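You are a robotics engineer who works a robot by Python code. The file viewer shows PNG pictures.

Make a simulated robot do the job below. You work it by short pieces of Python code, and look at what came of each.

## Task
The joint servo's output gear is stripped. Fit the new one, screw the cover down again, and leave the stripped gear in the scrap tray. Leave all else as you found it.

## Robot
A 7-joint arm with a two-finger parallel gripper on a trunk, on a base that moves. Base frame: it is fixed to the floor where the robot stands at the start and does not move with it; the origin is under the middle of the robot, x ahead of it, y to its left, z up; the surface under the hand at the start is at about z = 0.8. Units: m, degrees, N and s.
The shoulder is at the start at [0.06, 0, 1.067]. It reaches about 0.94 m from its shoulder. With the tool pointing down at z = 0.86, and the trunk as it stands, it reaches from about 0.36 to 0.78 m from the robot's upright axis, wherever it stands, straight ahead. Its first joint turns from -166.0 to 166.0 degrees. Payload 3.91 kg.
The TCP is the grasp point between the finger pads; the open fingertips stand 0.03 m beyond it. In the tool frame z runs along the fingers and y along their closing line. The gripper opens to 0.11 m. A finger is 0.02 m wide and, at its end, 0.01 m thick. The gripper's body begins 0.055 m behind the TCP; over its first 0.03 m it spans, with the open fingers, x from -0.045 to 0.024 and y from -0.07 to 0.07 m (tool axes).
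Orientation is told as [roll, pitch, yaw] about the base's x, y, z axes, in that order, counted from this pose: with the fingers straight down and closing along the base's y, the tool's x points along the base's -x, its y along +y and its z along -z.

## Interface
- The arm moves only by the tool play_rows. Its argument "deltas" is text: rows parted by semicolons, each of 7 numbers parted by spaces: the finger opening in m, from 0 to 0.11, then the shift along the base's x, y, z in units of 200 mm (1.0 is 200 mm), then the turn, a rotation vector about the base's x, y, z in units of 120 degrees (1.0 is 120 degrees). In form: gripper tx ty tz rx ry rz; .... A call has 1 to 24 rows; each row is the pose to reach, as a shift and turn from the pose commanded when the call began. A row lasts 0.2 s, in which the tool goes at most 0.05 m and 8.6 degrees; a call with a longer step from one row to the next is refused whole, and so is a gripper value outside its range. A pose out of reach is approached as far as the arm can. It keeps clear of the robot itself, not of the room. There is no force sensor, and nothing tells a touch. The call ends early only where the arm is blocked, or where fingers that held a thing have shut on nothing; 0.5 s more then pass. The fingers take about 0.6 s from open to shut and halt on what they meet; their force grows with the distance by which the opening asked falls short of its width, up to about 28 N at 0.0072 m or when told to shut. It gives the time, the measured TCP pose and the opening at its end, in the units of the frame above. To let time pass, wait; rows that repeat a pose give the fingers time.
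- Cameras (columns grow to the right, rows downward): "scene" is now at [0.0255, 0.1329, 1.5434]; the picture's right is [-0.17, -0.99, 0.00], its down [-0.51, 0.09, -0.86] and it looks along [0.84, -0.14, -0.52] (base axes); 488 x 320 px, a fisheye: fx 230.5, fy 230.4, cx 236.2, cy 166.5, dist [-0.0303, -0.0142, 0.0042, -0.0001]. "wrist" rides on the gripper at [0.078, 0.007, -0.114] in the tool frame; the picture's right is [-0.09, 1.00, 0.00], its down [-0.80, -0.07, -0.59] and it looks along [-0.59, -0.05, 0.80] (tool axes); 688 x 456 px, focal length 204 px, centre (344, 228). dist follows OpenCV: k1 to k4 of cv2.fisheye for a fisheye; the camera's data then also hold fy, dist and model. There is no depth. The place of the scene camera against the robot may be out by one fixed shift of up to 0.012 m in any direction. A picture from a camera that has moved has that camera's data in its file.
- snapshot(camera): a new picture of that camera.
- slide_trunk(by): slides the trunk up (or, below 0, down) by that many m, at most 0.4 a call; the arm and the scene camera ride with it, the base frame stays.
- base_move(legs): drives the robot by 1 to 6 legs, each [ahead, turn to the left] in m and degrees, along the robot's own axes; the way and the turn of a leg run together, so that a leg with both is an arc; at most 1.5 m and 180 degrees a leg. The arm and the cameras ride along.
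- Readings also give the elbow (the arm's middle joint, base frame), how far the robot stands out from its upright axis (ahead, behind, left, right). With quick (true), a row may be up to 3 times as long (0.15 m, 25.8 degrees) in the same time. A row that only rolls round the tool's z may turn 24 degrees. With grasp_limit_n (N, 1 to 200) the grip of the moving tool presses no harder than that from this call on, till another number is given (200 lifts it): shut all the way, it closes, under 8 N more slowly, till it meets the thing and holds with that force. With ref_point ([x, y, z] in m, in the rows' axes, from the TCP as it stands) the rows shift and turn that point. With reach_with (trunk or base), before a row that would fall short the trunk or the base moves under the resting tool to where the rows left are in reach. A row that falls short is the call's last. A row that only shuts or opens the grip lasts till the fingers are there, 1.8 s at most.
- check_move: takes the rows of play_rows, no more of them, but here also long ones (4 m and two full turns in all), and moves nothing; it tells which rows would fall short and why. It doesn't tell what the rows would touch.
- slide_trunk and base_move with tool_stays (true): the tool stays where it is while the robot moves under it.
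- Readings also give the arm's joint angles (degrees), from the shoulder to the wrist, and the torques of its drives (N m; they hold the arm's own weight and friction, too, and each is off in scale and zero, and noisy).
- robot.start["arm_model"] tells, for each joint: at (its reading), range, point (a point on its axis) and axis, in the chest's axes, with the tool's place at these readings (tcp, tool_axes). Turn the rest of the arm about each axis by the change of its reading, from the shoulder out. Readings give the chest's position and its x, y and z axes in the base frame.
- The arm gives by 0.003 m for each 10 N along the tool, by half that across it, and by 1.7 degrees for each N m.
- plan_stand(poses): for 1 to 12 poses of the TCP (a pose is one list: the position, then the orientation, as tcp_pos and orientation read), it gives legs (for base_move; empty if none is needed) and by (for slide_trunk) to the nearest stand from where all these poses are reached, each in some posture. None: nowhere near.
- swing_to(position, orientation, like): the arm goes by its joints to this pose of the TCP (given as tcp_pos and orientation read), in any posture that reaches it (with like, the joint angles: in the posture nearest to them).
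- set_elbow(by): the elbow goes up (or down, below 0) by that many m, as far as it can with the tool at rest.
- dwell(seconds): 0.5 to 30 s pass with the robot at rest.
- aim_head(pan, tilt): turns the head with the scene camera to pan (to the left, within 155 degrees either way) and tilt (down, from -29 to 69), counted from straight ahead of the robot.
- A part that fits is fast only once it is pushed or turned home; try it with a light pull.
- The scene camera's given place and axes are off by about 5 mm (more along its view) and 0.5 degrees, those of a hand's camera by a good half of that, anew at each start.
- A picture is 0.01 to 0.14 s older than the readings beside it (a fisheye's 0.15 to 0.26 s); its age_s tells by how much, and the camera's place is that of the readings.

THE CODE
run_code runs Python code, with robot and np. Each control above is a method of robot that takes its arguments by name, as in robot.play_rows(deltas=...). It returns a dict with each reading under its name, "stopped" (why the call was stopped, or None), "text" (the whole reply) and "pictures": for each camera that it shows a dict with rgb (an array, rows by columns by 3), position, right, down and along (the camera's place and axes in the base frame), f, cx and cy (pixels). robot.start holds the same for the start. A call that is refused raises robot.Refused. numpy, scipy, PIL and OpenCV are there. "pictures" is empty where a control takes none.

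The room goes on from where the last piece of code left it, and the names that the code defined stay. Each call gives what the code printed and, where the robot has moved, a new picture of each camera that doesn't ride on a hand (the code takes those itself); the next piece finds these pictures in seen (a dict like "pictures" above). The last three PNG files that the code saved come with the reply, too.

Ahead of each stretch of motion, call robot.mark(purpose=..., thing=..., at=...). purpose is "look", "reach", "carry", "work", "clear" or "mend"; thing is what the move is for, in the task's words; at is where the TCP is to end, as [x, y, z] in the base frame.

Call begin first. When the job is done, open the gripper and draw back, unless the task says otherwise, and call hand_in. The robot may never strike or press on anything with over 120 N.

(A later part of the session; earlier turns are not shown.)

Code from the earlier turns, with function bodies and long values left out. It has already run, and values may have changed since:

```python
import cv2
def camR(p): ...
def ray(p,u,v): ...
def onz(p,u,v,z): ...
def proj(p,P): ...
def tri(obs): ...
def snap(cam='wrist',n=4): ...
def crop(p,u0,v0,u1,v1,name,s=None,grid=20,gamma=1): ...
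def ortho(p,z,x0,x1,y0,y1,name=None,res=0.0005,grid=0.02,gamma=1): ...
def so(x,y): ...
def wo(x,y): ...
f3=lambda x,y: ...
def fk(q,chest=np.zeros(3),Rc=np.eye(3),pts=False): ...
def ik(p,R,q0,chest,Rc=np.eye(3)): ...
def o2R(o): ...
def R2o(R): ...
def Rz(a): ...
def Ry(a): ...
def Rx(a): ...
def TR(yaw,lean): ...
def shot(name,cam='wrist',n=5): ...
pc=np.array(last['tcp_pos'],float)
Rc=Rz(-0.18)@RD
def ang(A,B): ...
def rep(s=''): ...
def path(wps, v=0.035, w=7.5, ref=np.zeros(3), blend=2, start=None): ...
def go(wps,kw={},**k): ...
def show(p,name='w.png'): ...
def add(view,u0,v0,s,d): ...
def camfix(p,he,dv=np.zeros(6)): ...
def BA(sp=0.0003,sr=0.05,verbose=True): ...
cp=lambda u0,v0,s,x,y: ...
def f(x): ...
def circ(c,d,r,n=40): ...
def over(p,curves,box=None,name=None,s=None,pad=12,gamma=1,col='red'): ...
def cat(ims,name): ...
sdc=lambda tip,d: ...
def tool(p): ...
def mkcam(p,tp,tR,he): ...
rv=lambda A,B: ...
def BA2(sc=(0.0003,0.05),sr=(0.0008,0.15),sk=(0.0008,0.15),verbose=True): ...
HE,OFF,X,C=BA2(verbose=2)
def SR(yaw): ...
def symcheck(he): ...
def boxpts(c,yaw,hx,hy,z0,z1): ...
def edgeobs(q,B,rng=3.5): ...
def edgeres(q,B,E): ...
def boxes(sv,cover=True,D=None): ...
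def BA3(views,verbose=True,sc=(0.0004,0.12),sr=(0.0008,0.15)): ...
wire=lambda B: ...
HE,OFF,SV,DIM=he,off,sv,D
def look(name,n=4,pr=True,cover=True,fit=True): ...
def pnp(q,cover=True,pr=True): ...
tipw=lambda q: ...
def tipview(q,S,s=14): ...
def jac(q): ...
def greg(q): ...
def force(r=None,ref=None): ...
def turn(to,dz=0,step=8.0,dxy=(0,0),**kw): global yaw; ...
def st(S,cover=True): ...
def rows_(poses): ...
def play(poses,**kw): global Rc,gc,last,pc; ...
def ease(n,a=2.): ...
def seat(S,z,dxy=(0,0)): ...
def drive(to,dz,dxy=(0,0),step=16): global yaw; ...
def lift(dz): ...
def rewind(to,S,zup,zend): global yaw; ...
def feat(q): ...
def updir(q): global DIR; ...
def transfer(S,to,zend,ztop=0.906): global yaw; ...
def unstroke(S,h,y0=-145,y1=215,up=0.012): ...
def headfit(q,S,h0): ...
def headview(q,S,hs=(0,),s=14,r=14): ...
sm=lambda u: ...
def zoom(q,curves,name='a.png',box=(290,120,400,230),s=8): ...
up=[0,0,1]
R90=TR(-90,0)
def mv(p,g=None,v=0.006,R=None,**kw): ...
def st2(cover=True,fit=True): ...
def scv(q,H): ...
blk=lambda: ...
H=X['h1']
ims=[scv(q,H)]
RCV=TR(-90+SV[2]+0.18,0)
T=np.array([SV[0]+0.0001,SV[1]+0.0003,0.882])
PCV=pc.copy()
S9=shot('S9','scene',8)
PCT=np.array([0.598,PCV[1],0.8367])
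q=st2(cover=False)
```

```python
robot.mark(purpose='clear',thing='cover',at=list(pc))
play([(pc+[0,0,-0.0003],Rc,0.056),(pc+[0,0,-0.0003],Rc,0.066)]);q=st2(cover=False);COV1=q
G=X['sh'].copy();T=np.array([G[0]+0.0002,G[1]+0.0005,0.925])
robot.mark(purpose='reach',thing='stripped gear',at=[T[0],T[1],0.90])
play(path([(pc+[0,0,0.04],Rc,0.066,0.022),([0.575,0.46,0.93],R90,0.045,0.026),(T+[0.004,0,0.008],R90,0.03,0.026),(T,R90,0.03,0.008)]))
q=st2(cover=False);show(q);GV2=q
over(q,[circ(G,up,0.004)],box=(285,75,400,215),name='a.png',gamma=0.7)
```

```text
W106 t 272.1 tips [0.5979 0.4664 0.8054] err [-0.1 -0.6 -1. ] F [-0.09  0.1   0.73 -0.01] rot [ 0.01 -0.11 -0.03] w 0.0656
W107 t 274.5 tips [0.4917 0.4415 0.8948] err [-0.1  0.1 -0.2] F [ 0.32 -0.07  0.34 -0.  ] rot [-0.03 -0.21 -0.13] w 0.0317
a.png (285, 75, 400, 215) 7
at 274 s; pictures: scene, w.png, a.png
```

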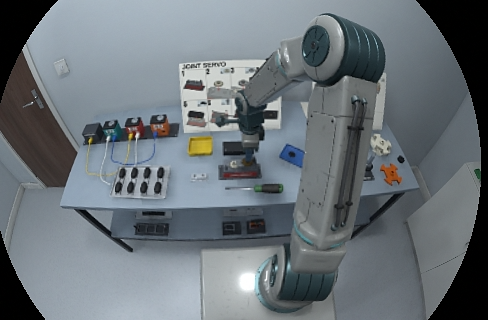

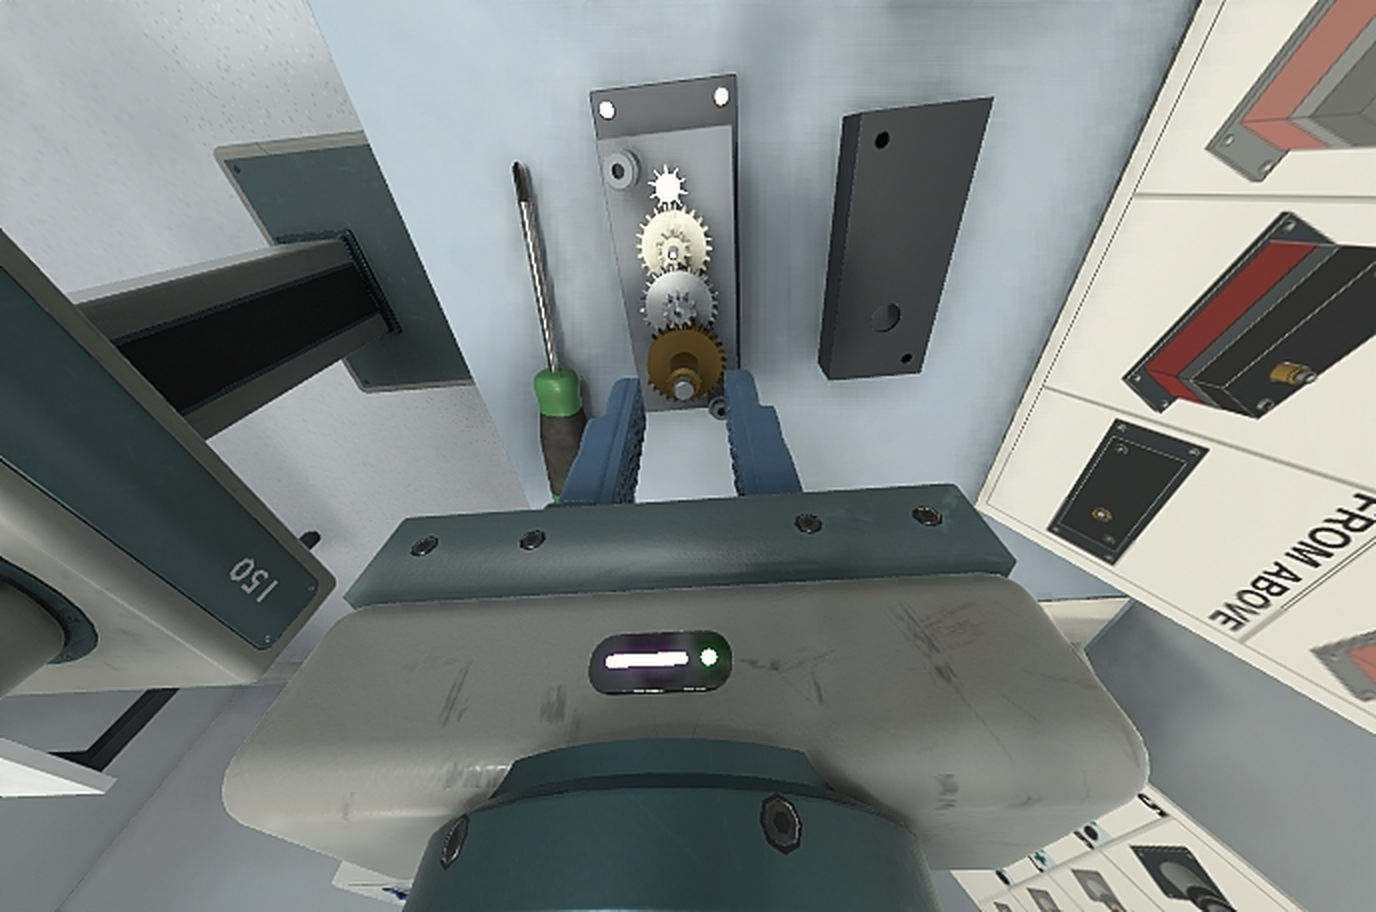

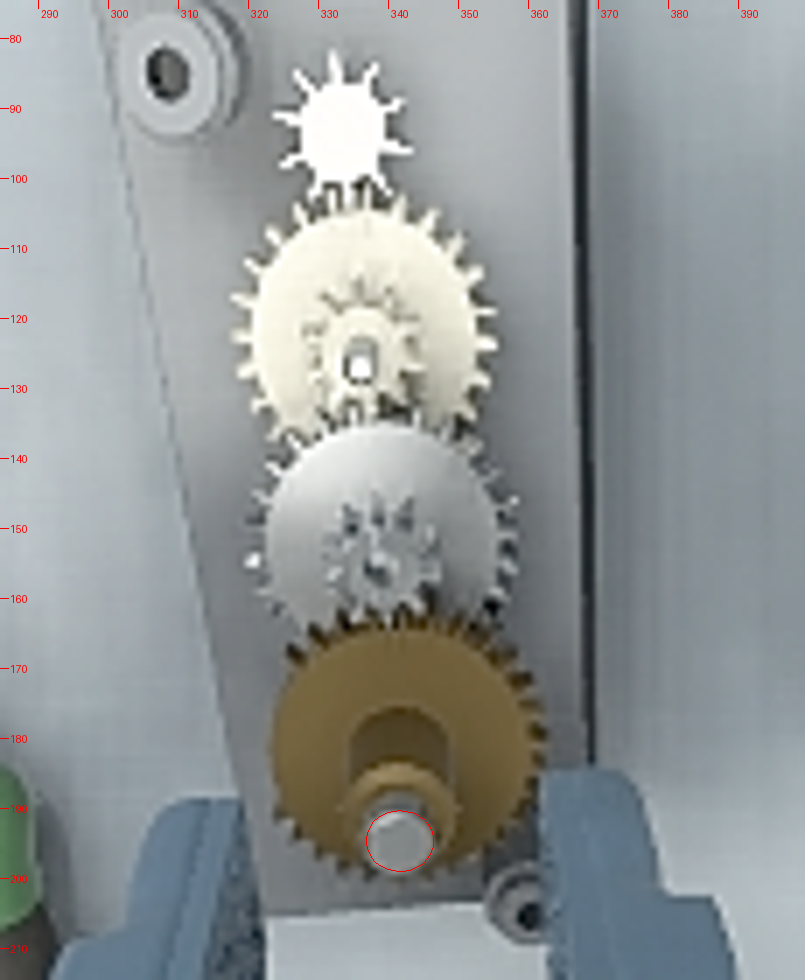

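```python
mv([T[0],T[1]-0.0003,0.9007],0.024,v=0.008);q=st2(cover=False);ims=[over(q,[circ(G,up,0.004)],box=(305,130,380,230),s=7,gamma=0.7)];GV3=q
play([(pc,Rc,0)],grasp_limit_n=14);q=st2(cover=False);PG=pc.copy();GV4=q;ims.append(over(q,[circ(G,up,0.004)],box=(305,130,380,230),s=7,gamma=0.7))
robot.mark(purpose='work',thing='stripped gear',at=list(pc+[0,0,0.03]))
mv(pc+[0,0,0.004],v=0.002);q=st2(cover=False)
if q['F'][2]>-5:
    play(path([(pc+[0,0,0.012],Rc,0,0.004),(pc+[0,0,0.028],Rc,0,0.009)]));q=st2(cover=False)
ims.append(over(q,[],box=(305,130,380,230),s=7,gamma=0.7));cat(ims,'a.png')
ortho(GV2,0.864,0.465,0.52,0.41,0.53,'b.png',res=0.00008,grid=0.01,gamma=0.7)
print(onz(C['W88'],1055/2,355/2,0.83),onz(C['W88'],1020/2,370/2,0.803))
```

```text
W108 t 275.9 tips [0.4918 0.4408 0.8699] err [ 0.  -0.3 -0.8] F [-0.48  0.41  1.31  0.01] rot [-0.02 -0.17 -0.15] w 0.0246
W109 t 277.1 tips [0.4918 0.4409 0.8695] err [ 0.  -0.2 -1.2] F [-0.24  0.42  0.98  0.03] rot [-0.03 -0.17 -0.15] w 0.0136
W110 t 278.4 tips [0.4918 0.4408 0.8743] err [ 0.  -0.2 -0.4] F [ 0.5  -0.53  0.15 -0.04] rot [-0.04 -0.26 -0.11] w 0.0136
W111 t 280.2 tips [0.4912 0.441  0.9026] err [-0.6 -0.1 -0.1] F [-0.05 -0.16 -0.33 -0.05] rot [-0.05 -0.19 -0.11] w 0.0136
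[0.6137 0.6343 0.83  ] [0.6253 0.6145 0.803 ]
at 280 s; pictures: scene, a.png, b.png
```

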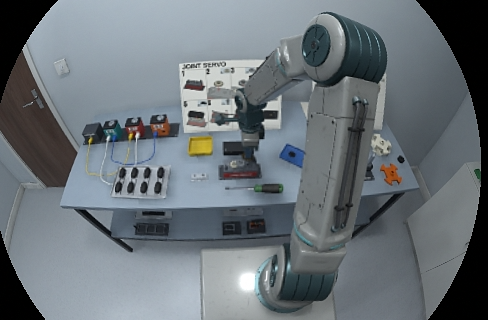

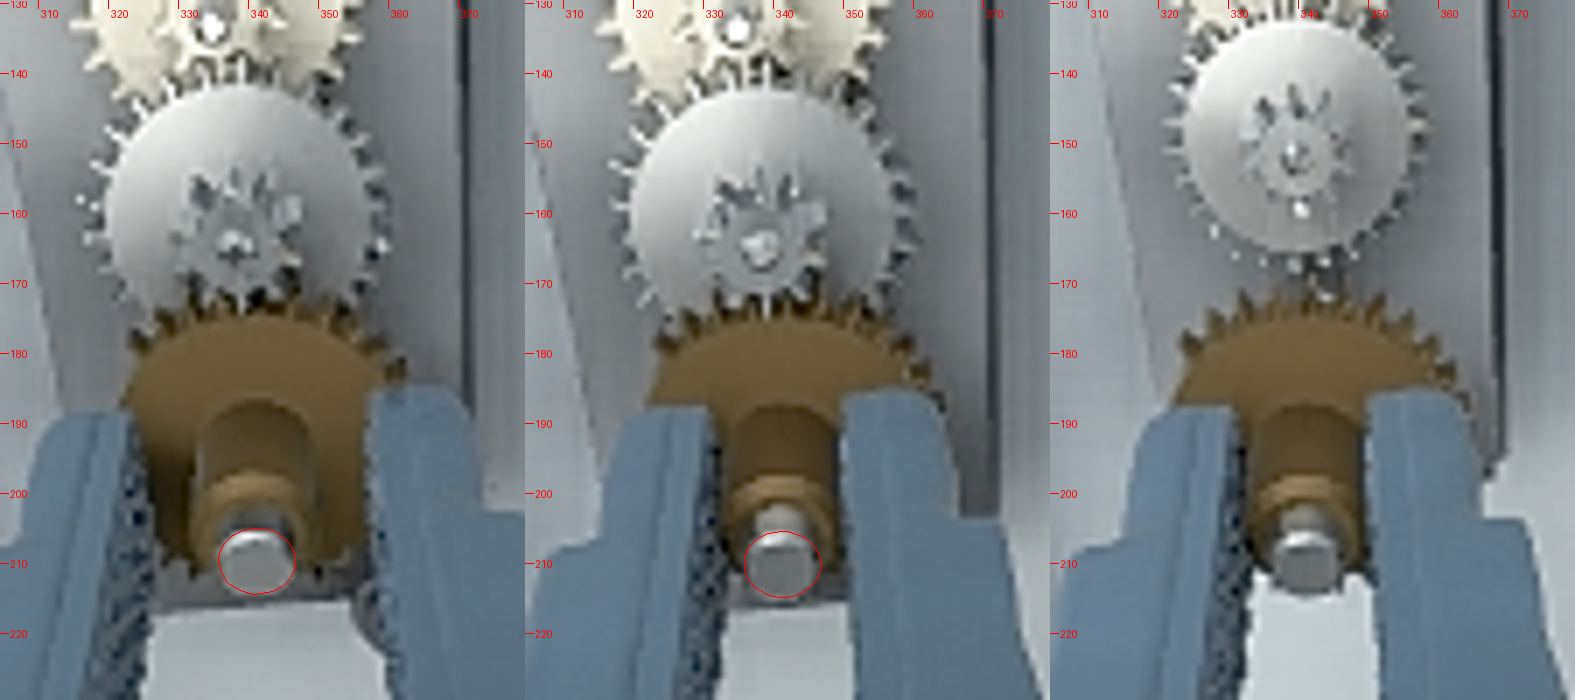

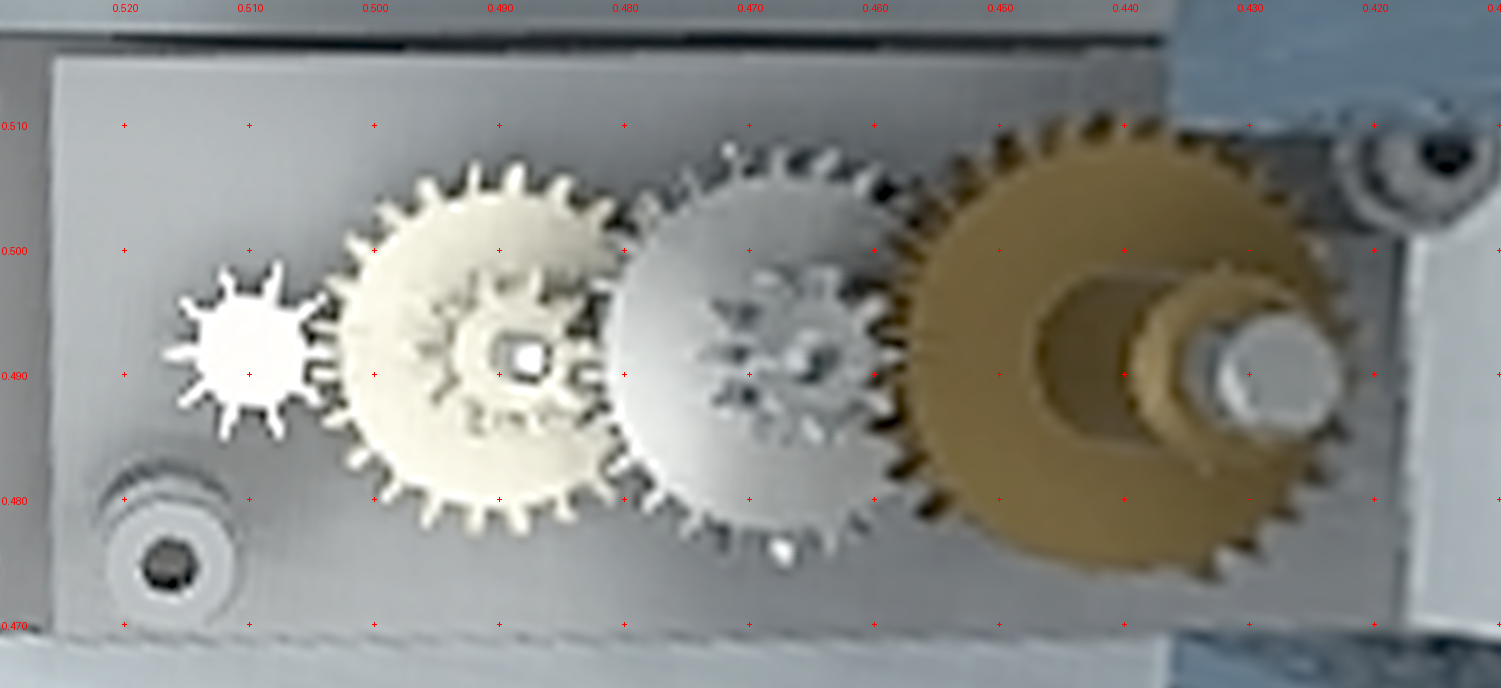

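```python
h2=lambda x,y:cp(0,0,2,x,y)
NG,res=tri([(C['W4'],*h2(1192,750)),(C['W2'],*h2(263,541)),(C['W1'],*h2(1376-941,912-486))]);print(NG,res)
print(tri([(C['W4'],*cp(290,10,5,752,215)),(C['W88'],*h2(917,474)),(C['W93'],*h2(909,197))]))
cat([ortho(C['W88'],0.831,0.55,0.69,0.55,0.69,res=0.0002,grid=0.02),ortho(C['W88'],0.803,0.55,0.69,0.55,0.69,res=0.0002,grid=0.02)],'a.png')
cat([ortho(C[v],NG[2]-0.0243,NG[0]-0.03,NG[0]+0.03,NG[1]-0.03,NG[1]+0.03,res=0.0001,grid=0.01) for v in ('W4','W80','W2')],'b.png')
```

```text
[0.5232 0.199  0.8341] [array([-1.1, -0.7]), array([ 0.2, -0.1]), array([-0.3,  0.1])]
(array([0.5774, 0.5731, 0.824 ]), [array([ 1.1, -0.1]), array([-1.3,  0.8]), array([ 0., -2.])])
at 280 s; pictures: a.png, b.png
```

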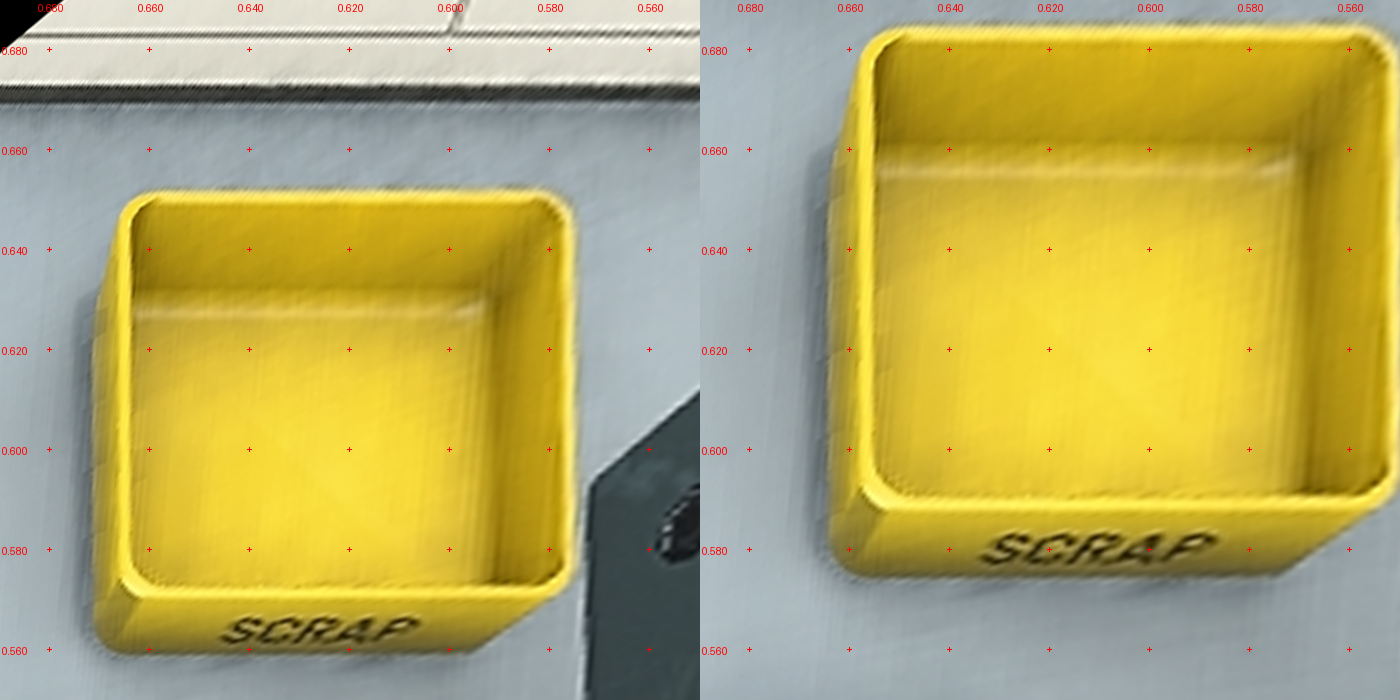

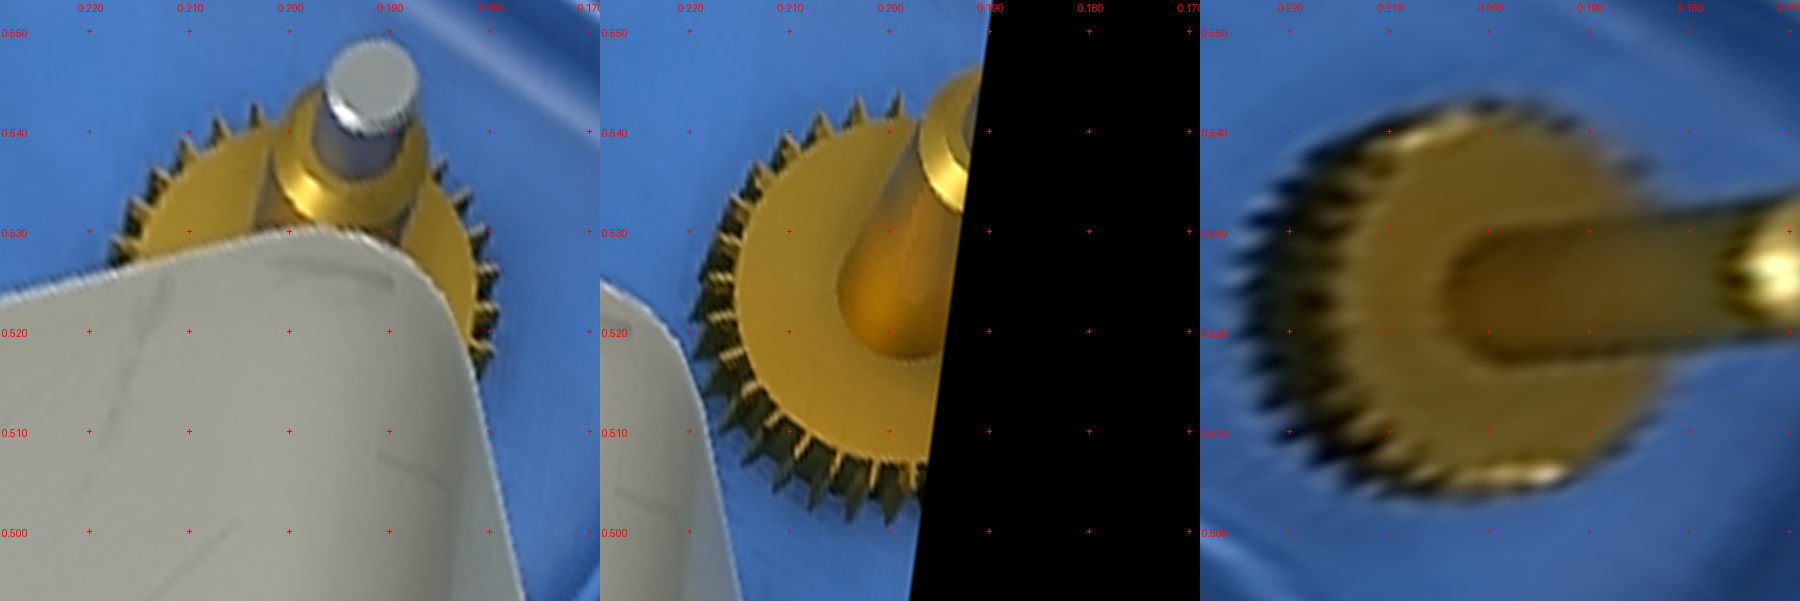

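```python
T=np.array([0.616,0.618,0.8455])
robot.mark(purpose='carry',thing='stripped gear to the scrap tray',at=list(T))
play(path([([0.55,0.525,0.94],R90,0,0.032),(T+[-0.004,-0.006,0.062],R90,0,0.03),(T+[0,0,0.014],R90,0,0.018),(T,R90,0,0.005)]))
q=st2(fit=False);show(q)
```

```text
W112 t 283.4 tips [0.6144 0.617  0.8159] err [-1.6 -1.   0.4] F [-0.1   0.27  0.8   0.01] rot [-0.01 -0.09 -0.09] w 0.0136
at 283 s; pictures: scene, w.png
```

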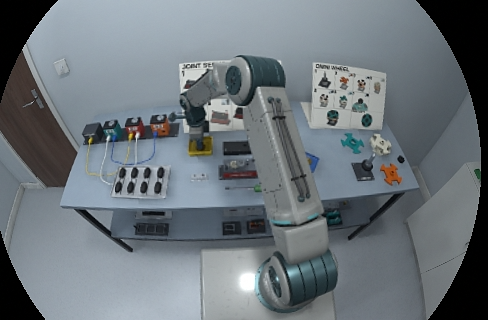

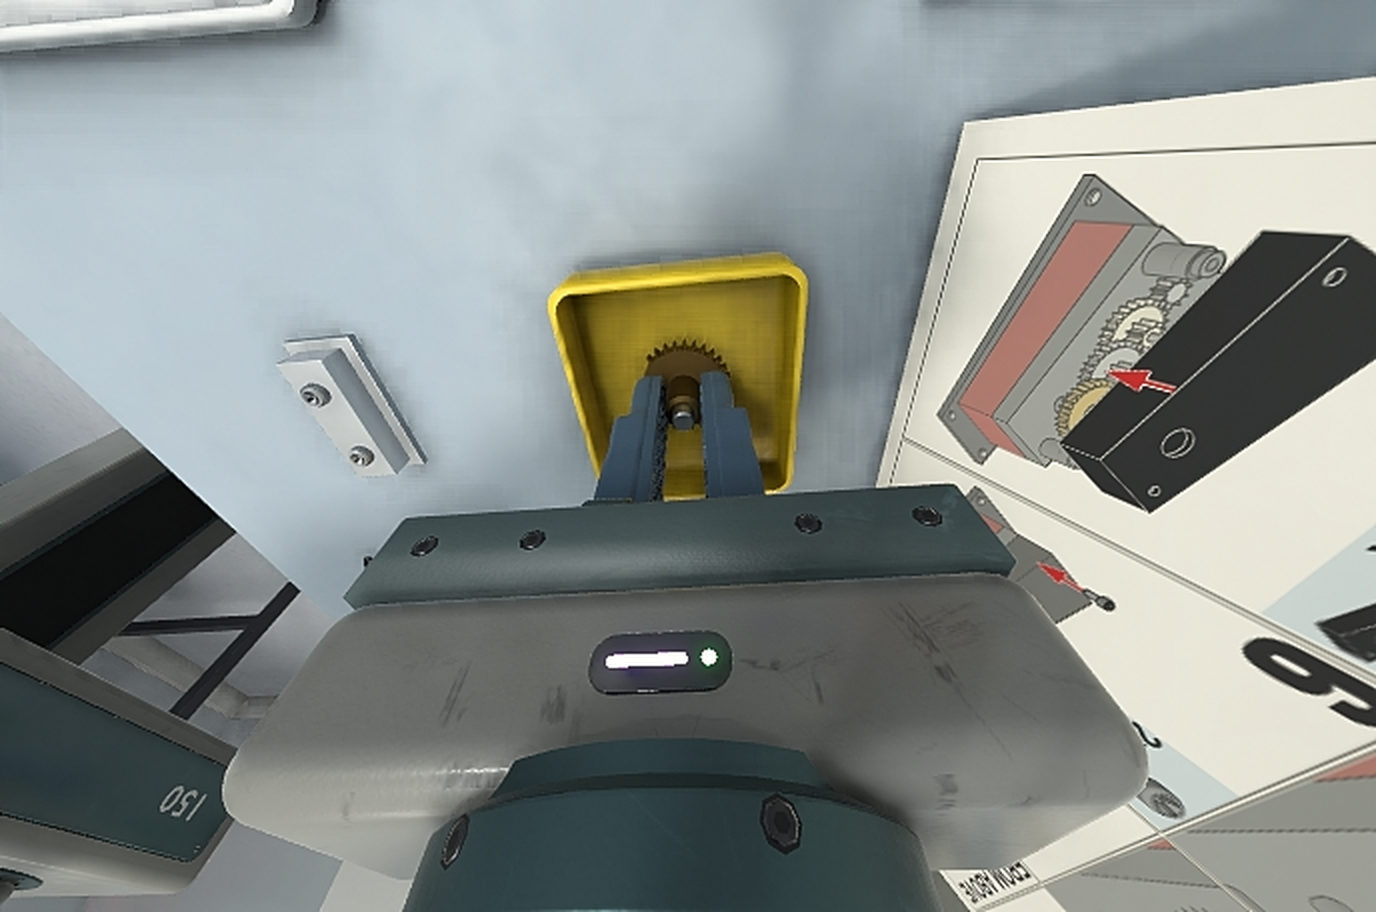

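```python
robot.mark(purpose='clear',thing='stripped gear',at=list(pc+[0,0,0.04]))
play([(pc+[0,0,-0.0012],Rc,0),(pc+[0,0,-0.0012],Rc,0.026)])
T=np.array([NG[0]+0.0008,NG[1]-0.0002,PG[2]+NG[2]-G[2]])
robot.mark(purpose='reach',thing='new gear',at=list(T))
play(path([(pc+[0,-0.002,0.042],R90,0.028,0.022),([0.605,0.57,0.898],R90,0.03,0.035),([0.566,0.405,0.898],R90,0.03,0.04)]))
q=st2(cover=False);GV5=q;over(q,[circ([G[0],G[1],0.86],up,0.004)],box=(140,40,310,220),name='a.png',gamma=0.8)
play(path([(T+[0.003,0.012,0.046],R90,0.03,0.04),(T+[0,0,0.025],R90,0.03,0.012)]))
q=st2(fit=False);show(q);over(q,[circ(NG,up,0.004),circ(NG-[0,0,0.0243],up,0.02)],box=(300,130,390,230),name='b.png')
```

```text
W113 t 286.5 tips [0.5665 0.404  0.8674] err [ 0.5 -1.  -0.6] F [0.05 0.57 0.49 0.01] rot [ 0.   -0.12 -0.11] w 0.0286
a.png (140, 40, 310, 220) 5
W114 t 288.7 tips [0.5227 0.1996 0.8394] err [-1.3  0.9 -1.3] F [ 0.16  0.39 -0.26  0.03] rot [ 0.01 -0.15 -0.1 ] w 0.0286
b.png (300, 130, 390, 230) 10
at 289 s; pictures: scene, a.png, w.png, b.png
```

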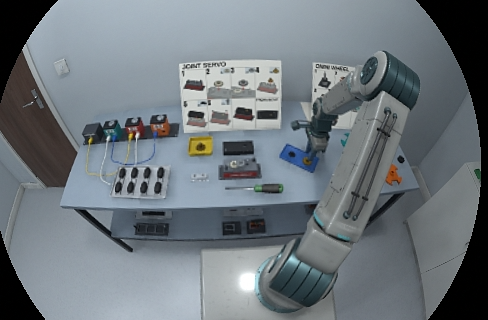

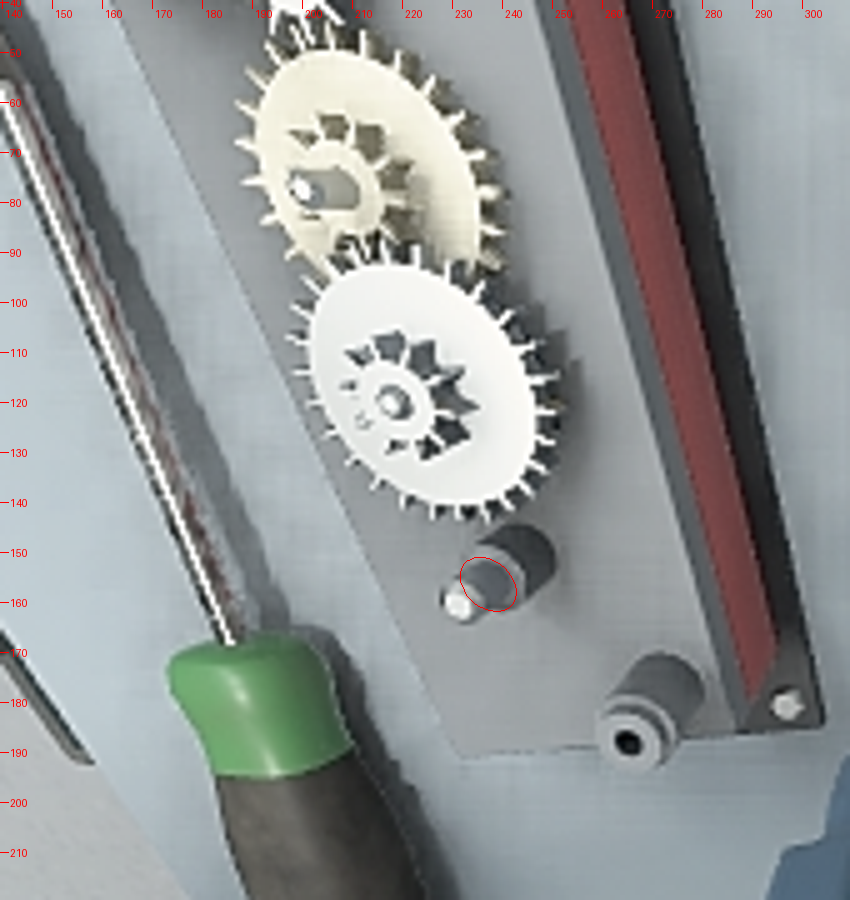

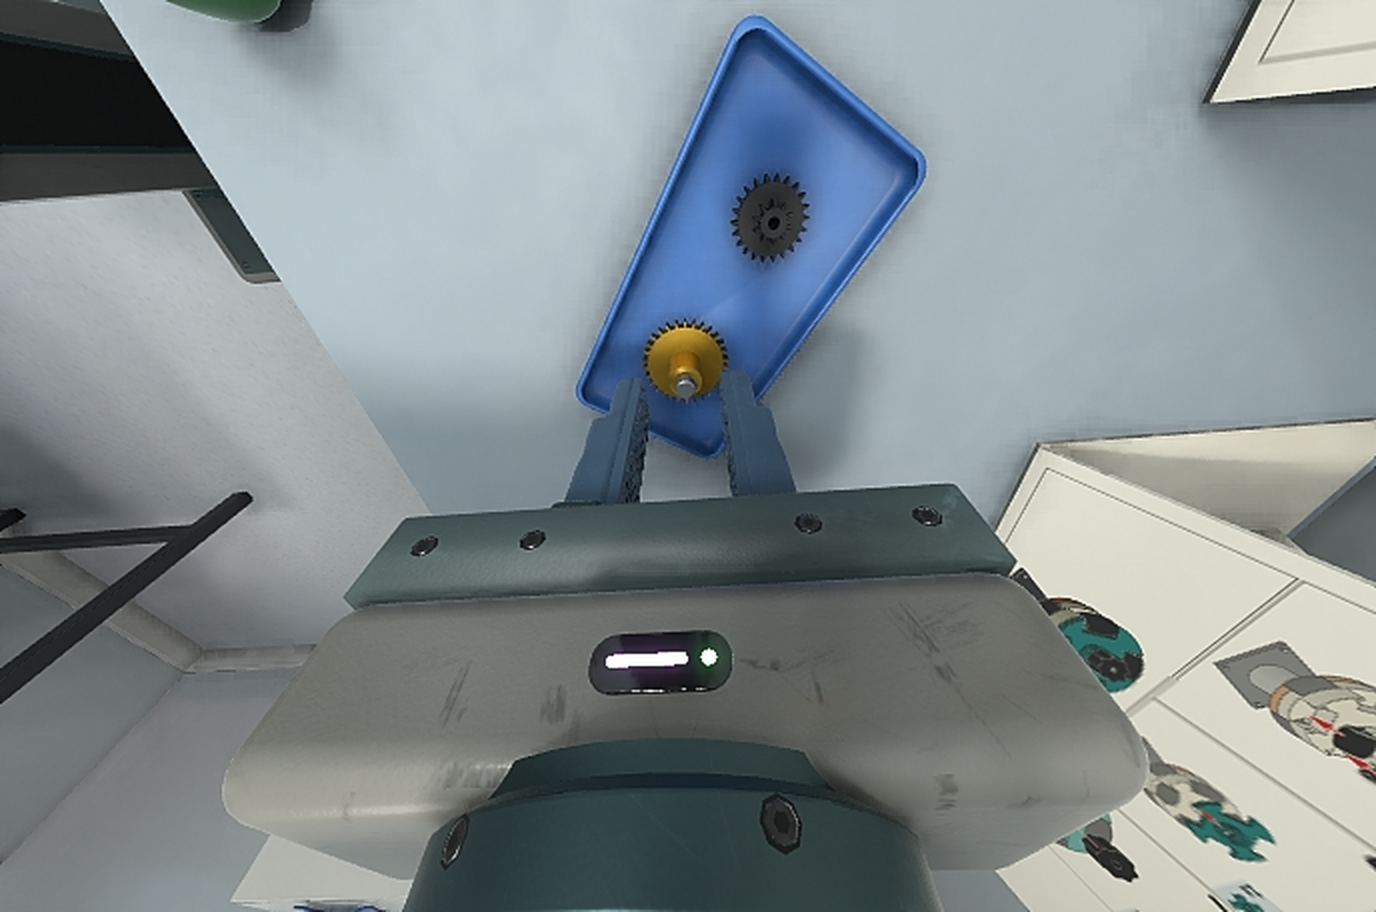

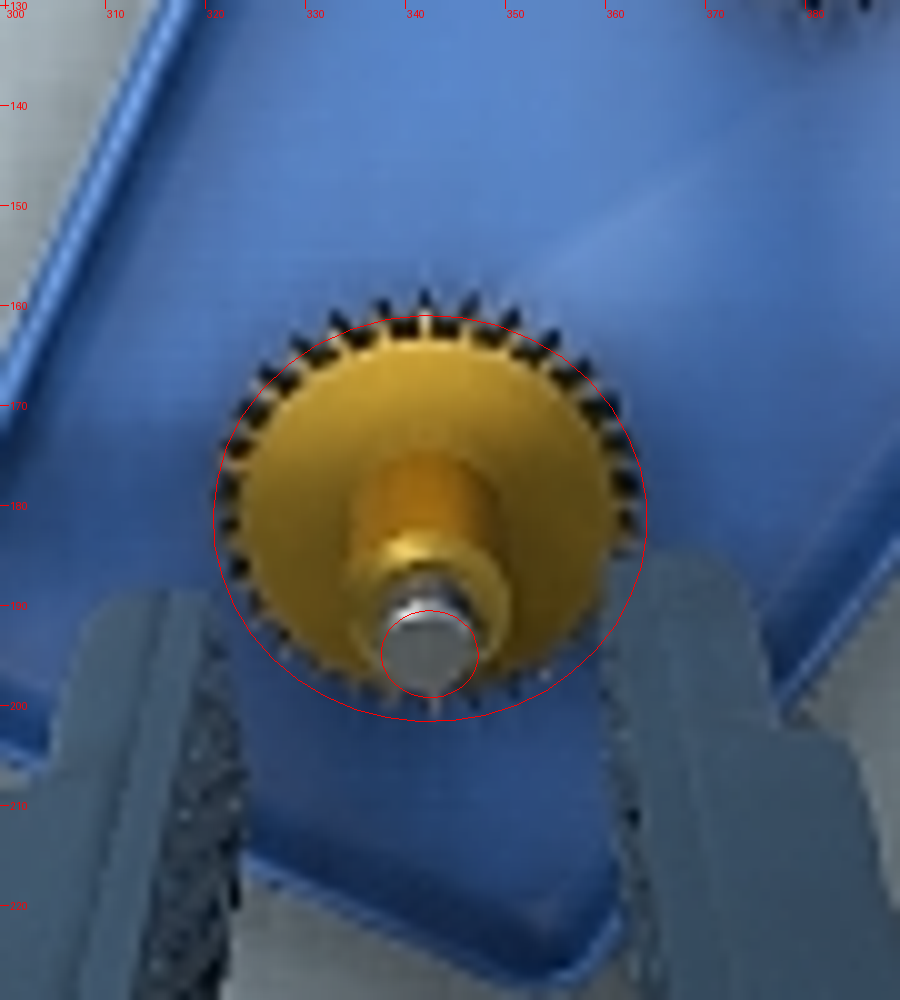

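```python
mv(T+[0.0005,0,0],0.024,v=0.008);play([(pc,Rc,0)]);q=st2(fit=False);NG1=q
gv=lambda q:over(q,[],box=(305,130,380,230),s=7,gamma=0.7)
robot.mark(purpose='carry',thing='new gear to its pin',at=list(PG))
play(path([(pc+[0,0.002,0.03],R90,0,0.014),([0.515,0.27,0.928],R90,0,0.03),(PG+[0.001,-0.012,0.034],R90,0,0.035),(PG+[0,0,0.016],R90,0,0.008)]))
q=st2(cover=False);NG2=q
cat([gv(GV4),gv(NG1),gv(q)],'a.png')
cat([ortho(GV5,z,0.468,0.515,0.425,0.485,res=0.00008,grid=0.005) for z in (0.865,0.868)],'b.png')
def tortho(q,z):
    c=mkcam(q,np.zeros(3),R90,HE);return ortho(c,-z,-0.025,0.025,-0.01,0.035,res=0.00008,grid=0.005,gamma=0.7)
cat([tortho(C['W111'],0.0345),tortho(NG1,0.0345),tortho(q,0.0345)],'c.png')
```

```text
W115 t 291.0 tips [0.5235 0.1985 0.8147] err [-0.9 -0.3 -1. ] F [-0.03  0.21  1.38 -0.03] rot [-0.01 -0.17 -0.1 ] w 0.0136
W116 t 294.2 tips [0.4915 0.4418 0.8865] err [-0.3  0.7 -0.2] F [-0.66  0.55  0.01  0.02] rot [-0.02 -0.13 -0.15] w 0.0135
at 294 s; pictures: scene, a.png, b.png, c.png
```

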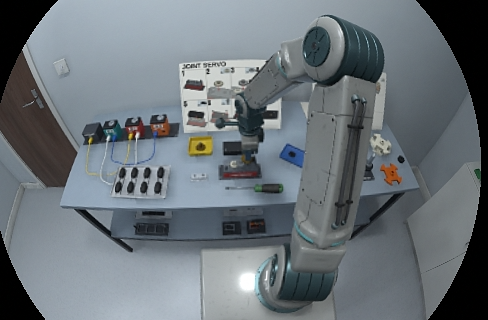

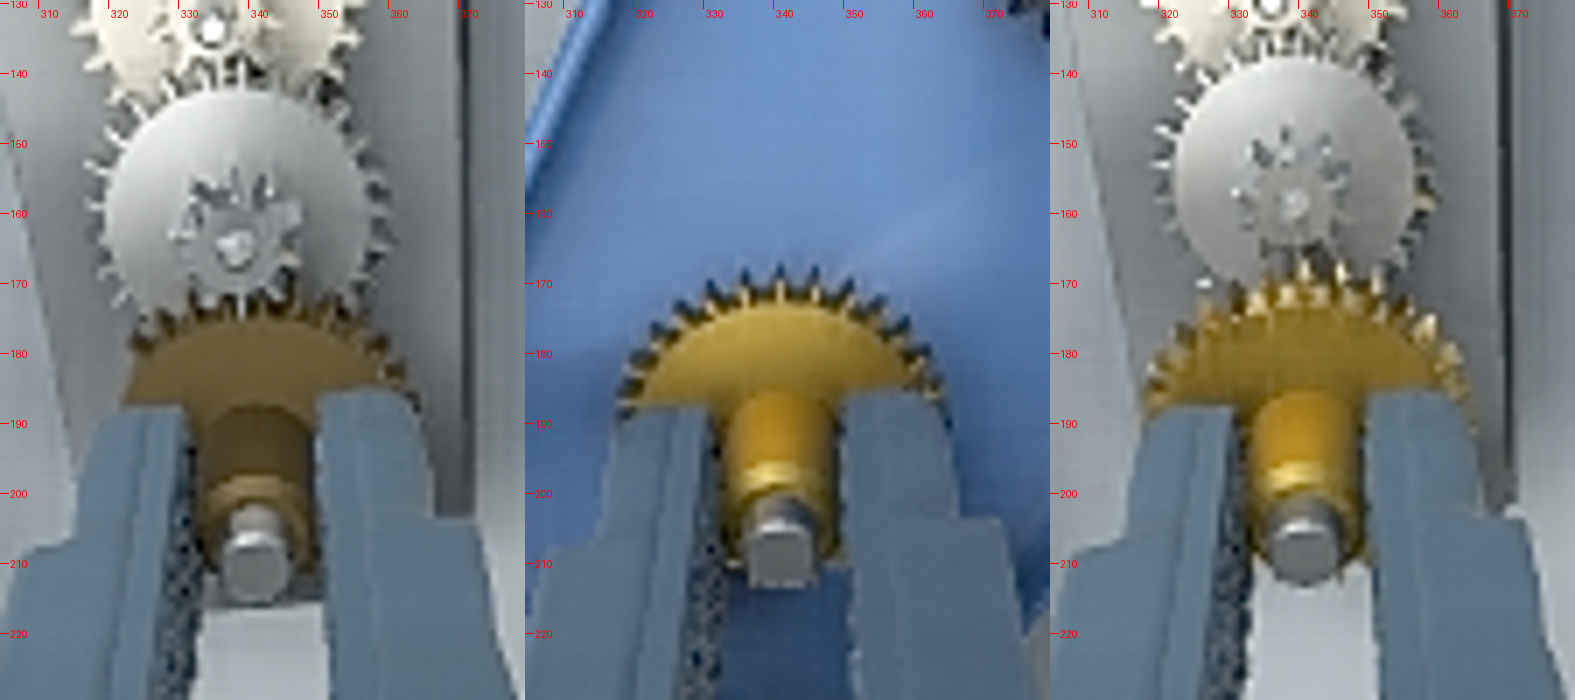

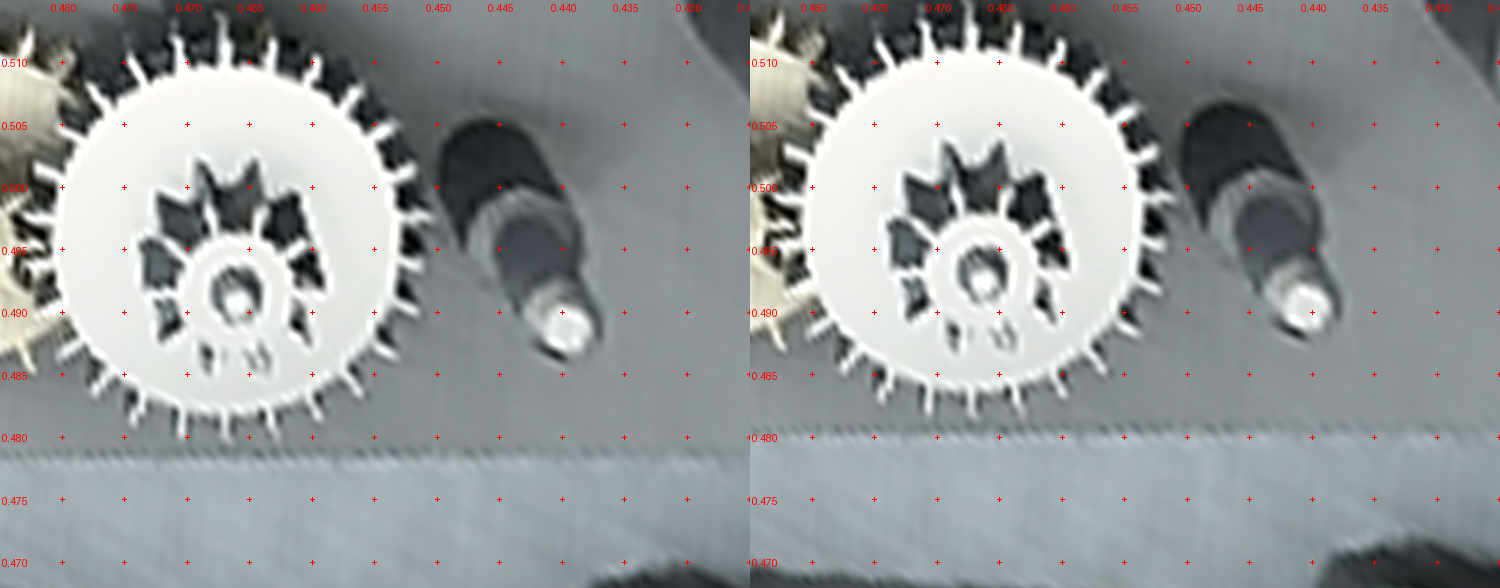

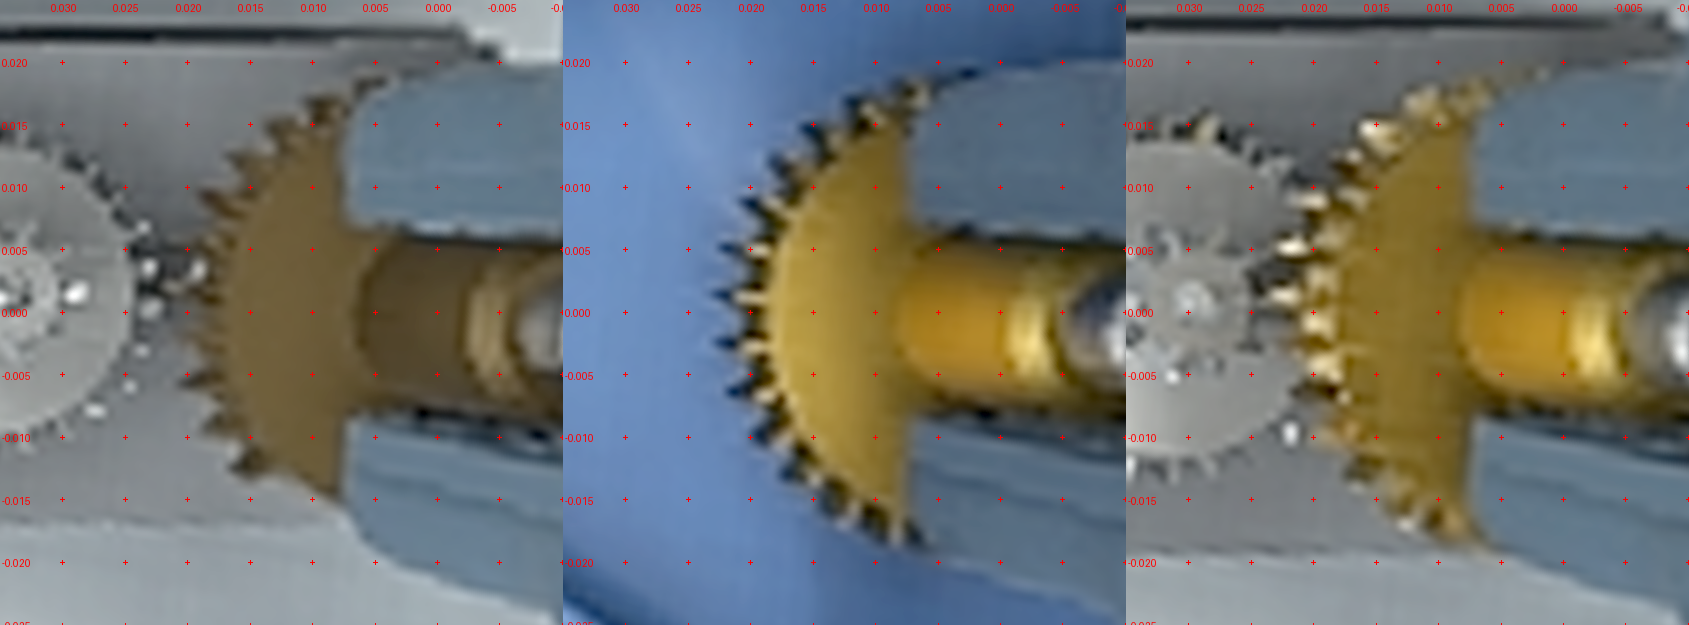

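```python
def shift(qa,qb,z,x0,x1,y0,y1):
    # where qb sees the patch, minus where qa sees it (m)
    A,B=[cv2.GaussianBlur(np.array(ortho(q,z,x0,x1,y0,y1,res=0.0002,grid=0)).astype(np.float32).mean(2),(0,0),2) for q in (qa,qb)]
    A-=cv2.GaussianBlur(A,(0,0),10);B-=cv2.GaussianBlur(B,(0,0),10);m=14
    r=cv2.matchTemplate(B,A[m:-m,m:-m],cv2.TM_CCOEFF_NORMED);i,j=np.unravel_index(r.argmax(),r.shape);return np.array([m-i,m-j])*0.0002,round(float(r.max()),2)
def rel(q):
    a=shift(GV4,q,0.8525,0.472,0.512,0.484,0.522);b=shift(GV4,q,0.8675,0.465,0.486,0.506,0.528);print('shift',a,b)
    return (q['tp']+q['tR']@[0,0,.04]-GV4['tp']-GV4['tR']@[0,0,.04])[:2]-(a[0]+b[0])/2
d=rel(q);print(d,onz(GV4,338,165,0.866),onz(q,339.4,158.3,0.866))
want=np.array([0,-0.0017])
robot.mark(purpose='work',thing='new gear',at=list(PG+[0,-0.0017,0]))
mv(pc+np.r_[want-d,-0.0042],v=0.002);q=st2(cover=False);d=rel(q);print(d)
cat([gv(GV4),gv(q)],'a.png')
```

```text
shift (array([0., 0.]), 0.94) (array([0., 0.]), 0.97)
[-0.0003  0.001 ] [0.4914 0.4662 0.866 ] [0.4918 0.4665 0.866 ]
W117 t 295.3 tips [0.4917 0.4375 0.8825] err [-0.4 -0.9 -0. ] F [-0.68  0.67  1.3  -0.02] rot [-0.04 -0.14 -0.09] w 0.0135
shift (array([0.0002, 0.0002]), 0.94) (array([0.0002, 0.    ]), 0.97)
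[-0.0003 -0.0034]
at 295 s; pictures: scene, a.png
```

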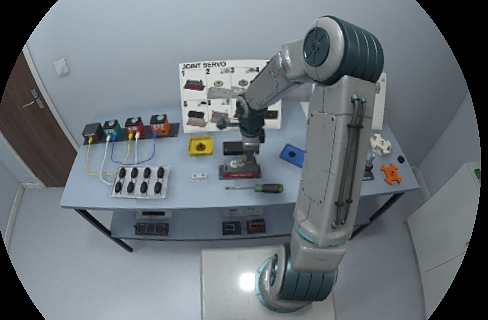

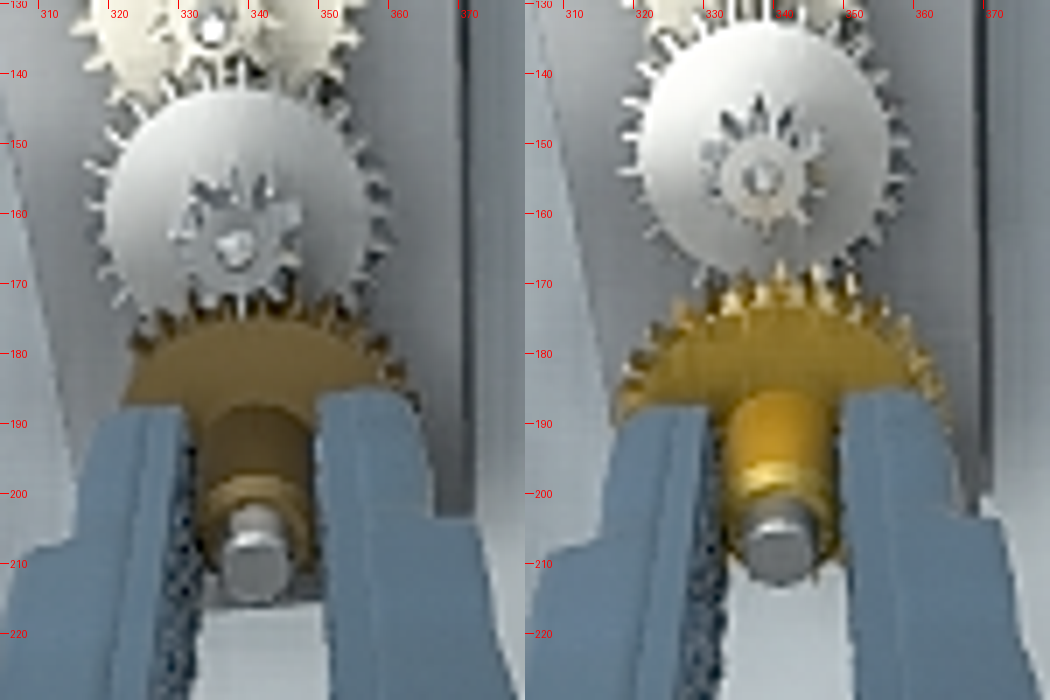

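```python
mv(pc+[0,0.0012,-0.0012],v=0.002);q=st2(cover=False);d=rel(q);print(d);ims=[gv(GV4),gv(q)]
if np.linalg.norm(d-want)<0.0011 and q['F'][2]<3:
    mv(pc+np.r_[(want-d)*0.4,-0.0032],v=0.0015);q=st2(cover=False);d=rel(q);print(d);ims.append(gv(q))
cat(ims,'a.png');print(pc-PG)
```

```text
W118 t 296.0 tips [0.4917 0.4383 0.8793] err [-0.4 -1.4 -2. ] F [-0.57  0.37  0.44  0.02] rot [ 0.   -0.14 -0.15] w 0.0135
shift (array([0.    , 0.0002]), 0.94) (array([0.0002, 0.    ]), 0.96)
[-0.0002 -0.0027]
W119 t 297.0 tips [0.4921 0.4393 0.8751] err [-0.1 -0.7 -3. ] F [ 0.06  0.22 -0.49  0.02] rot [ 0.02 -0.13 -0.13] w 0.0135
shift (array([0.0002, 0.0004]), 0.93) (array([0.0004, 0.0002]), 0.97)
[ 0.     -0.0018]
[ 0.0004 -0.0011  0.0074]
at 297 s; pictures: scene, a.png
```

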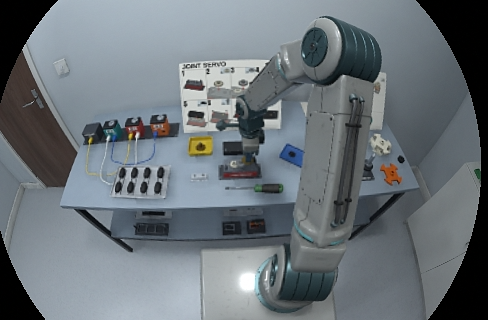

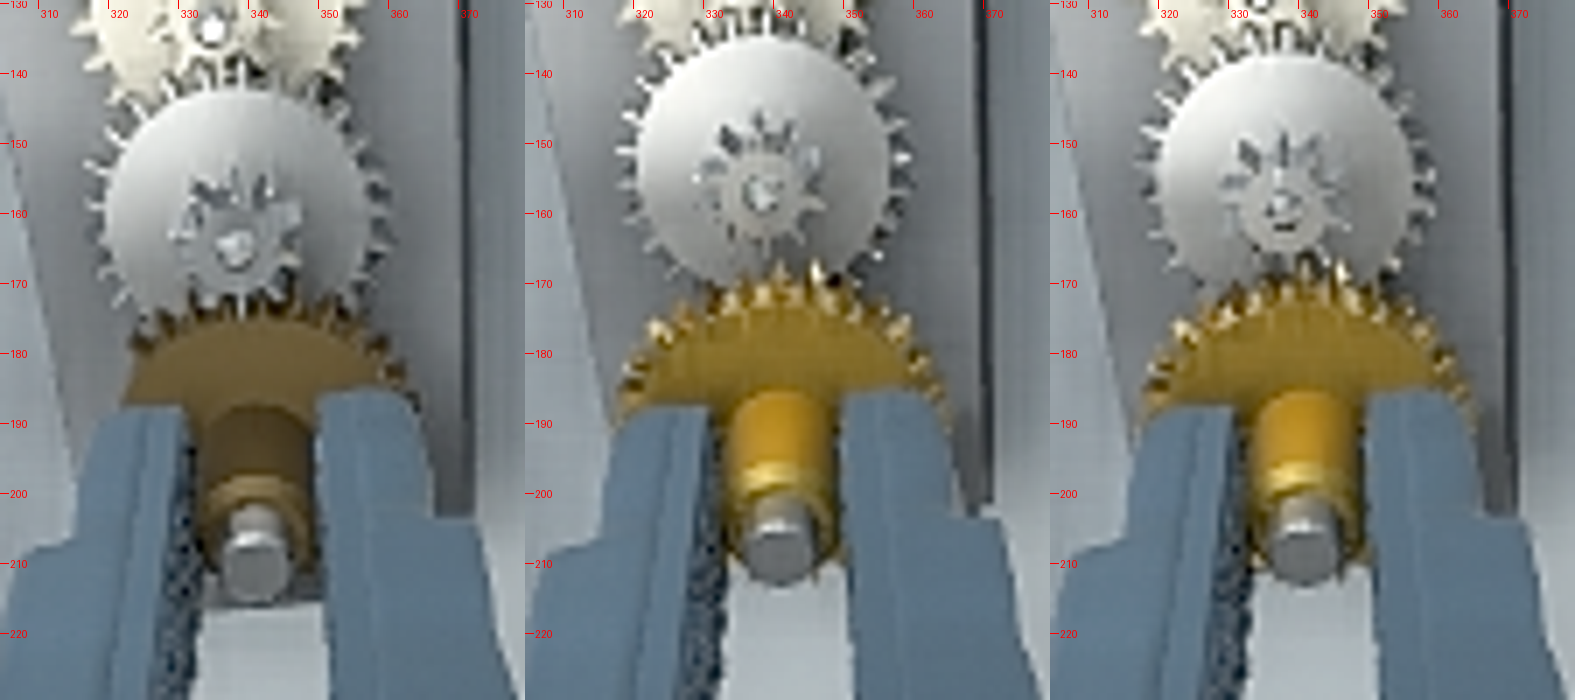

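```python
mv(pc+[0,0,-0.004],v=0.0015);q=st2(cover=False);ims=[gv(GV4),gv(q)]
if q['F'][2]<3:
    mv(pc+[0,0,-0.0045],v=0.0015);q=st2(cover=False);print(rel(q));ims.append(gv(q))
cat(ims,'a.png');print(pc-PG)
```

```text
W120 t 298.1 tips [0.4923 0.439  0.8727] err [ 0.1 -1.  -1.4] F [-0.39 -0.06 -0.21 -0.  ] rot [-0.01 -0.11 -0.12] w 0.0135
W121 t 299.2 tips [0.492  0.4392 0.8691] err [-0.1 -0.8 -0.5] F [-0.32  0.29  0.14  0.02] rot [-0.04 -0.12 -0.08] w 0.0135
shift (array([0., 0.]), 0.94) (array([0., 0.]), 0.98)
[ 0.0002 -0.0016]
[ 0.0004 -0.0011 -0.0011]
at 299 s; pictures: scene, a.png
```

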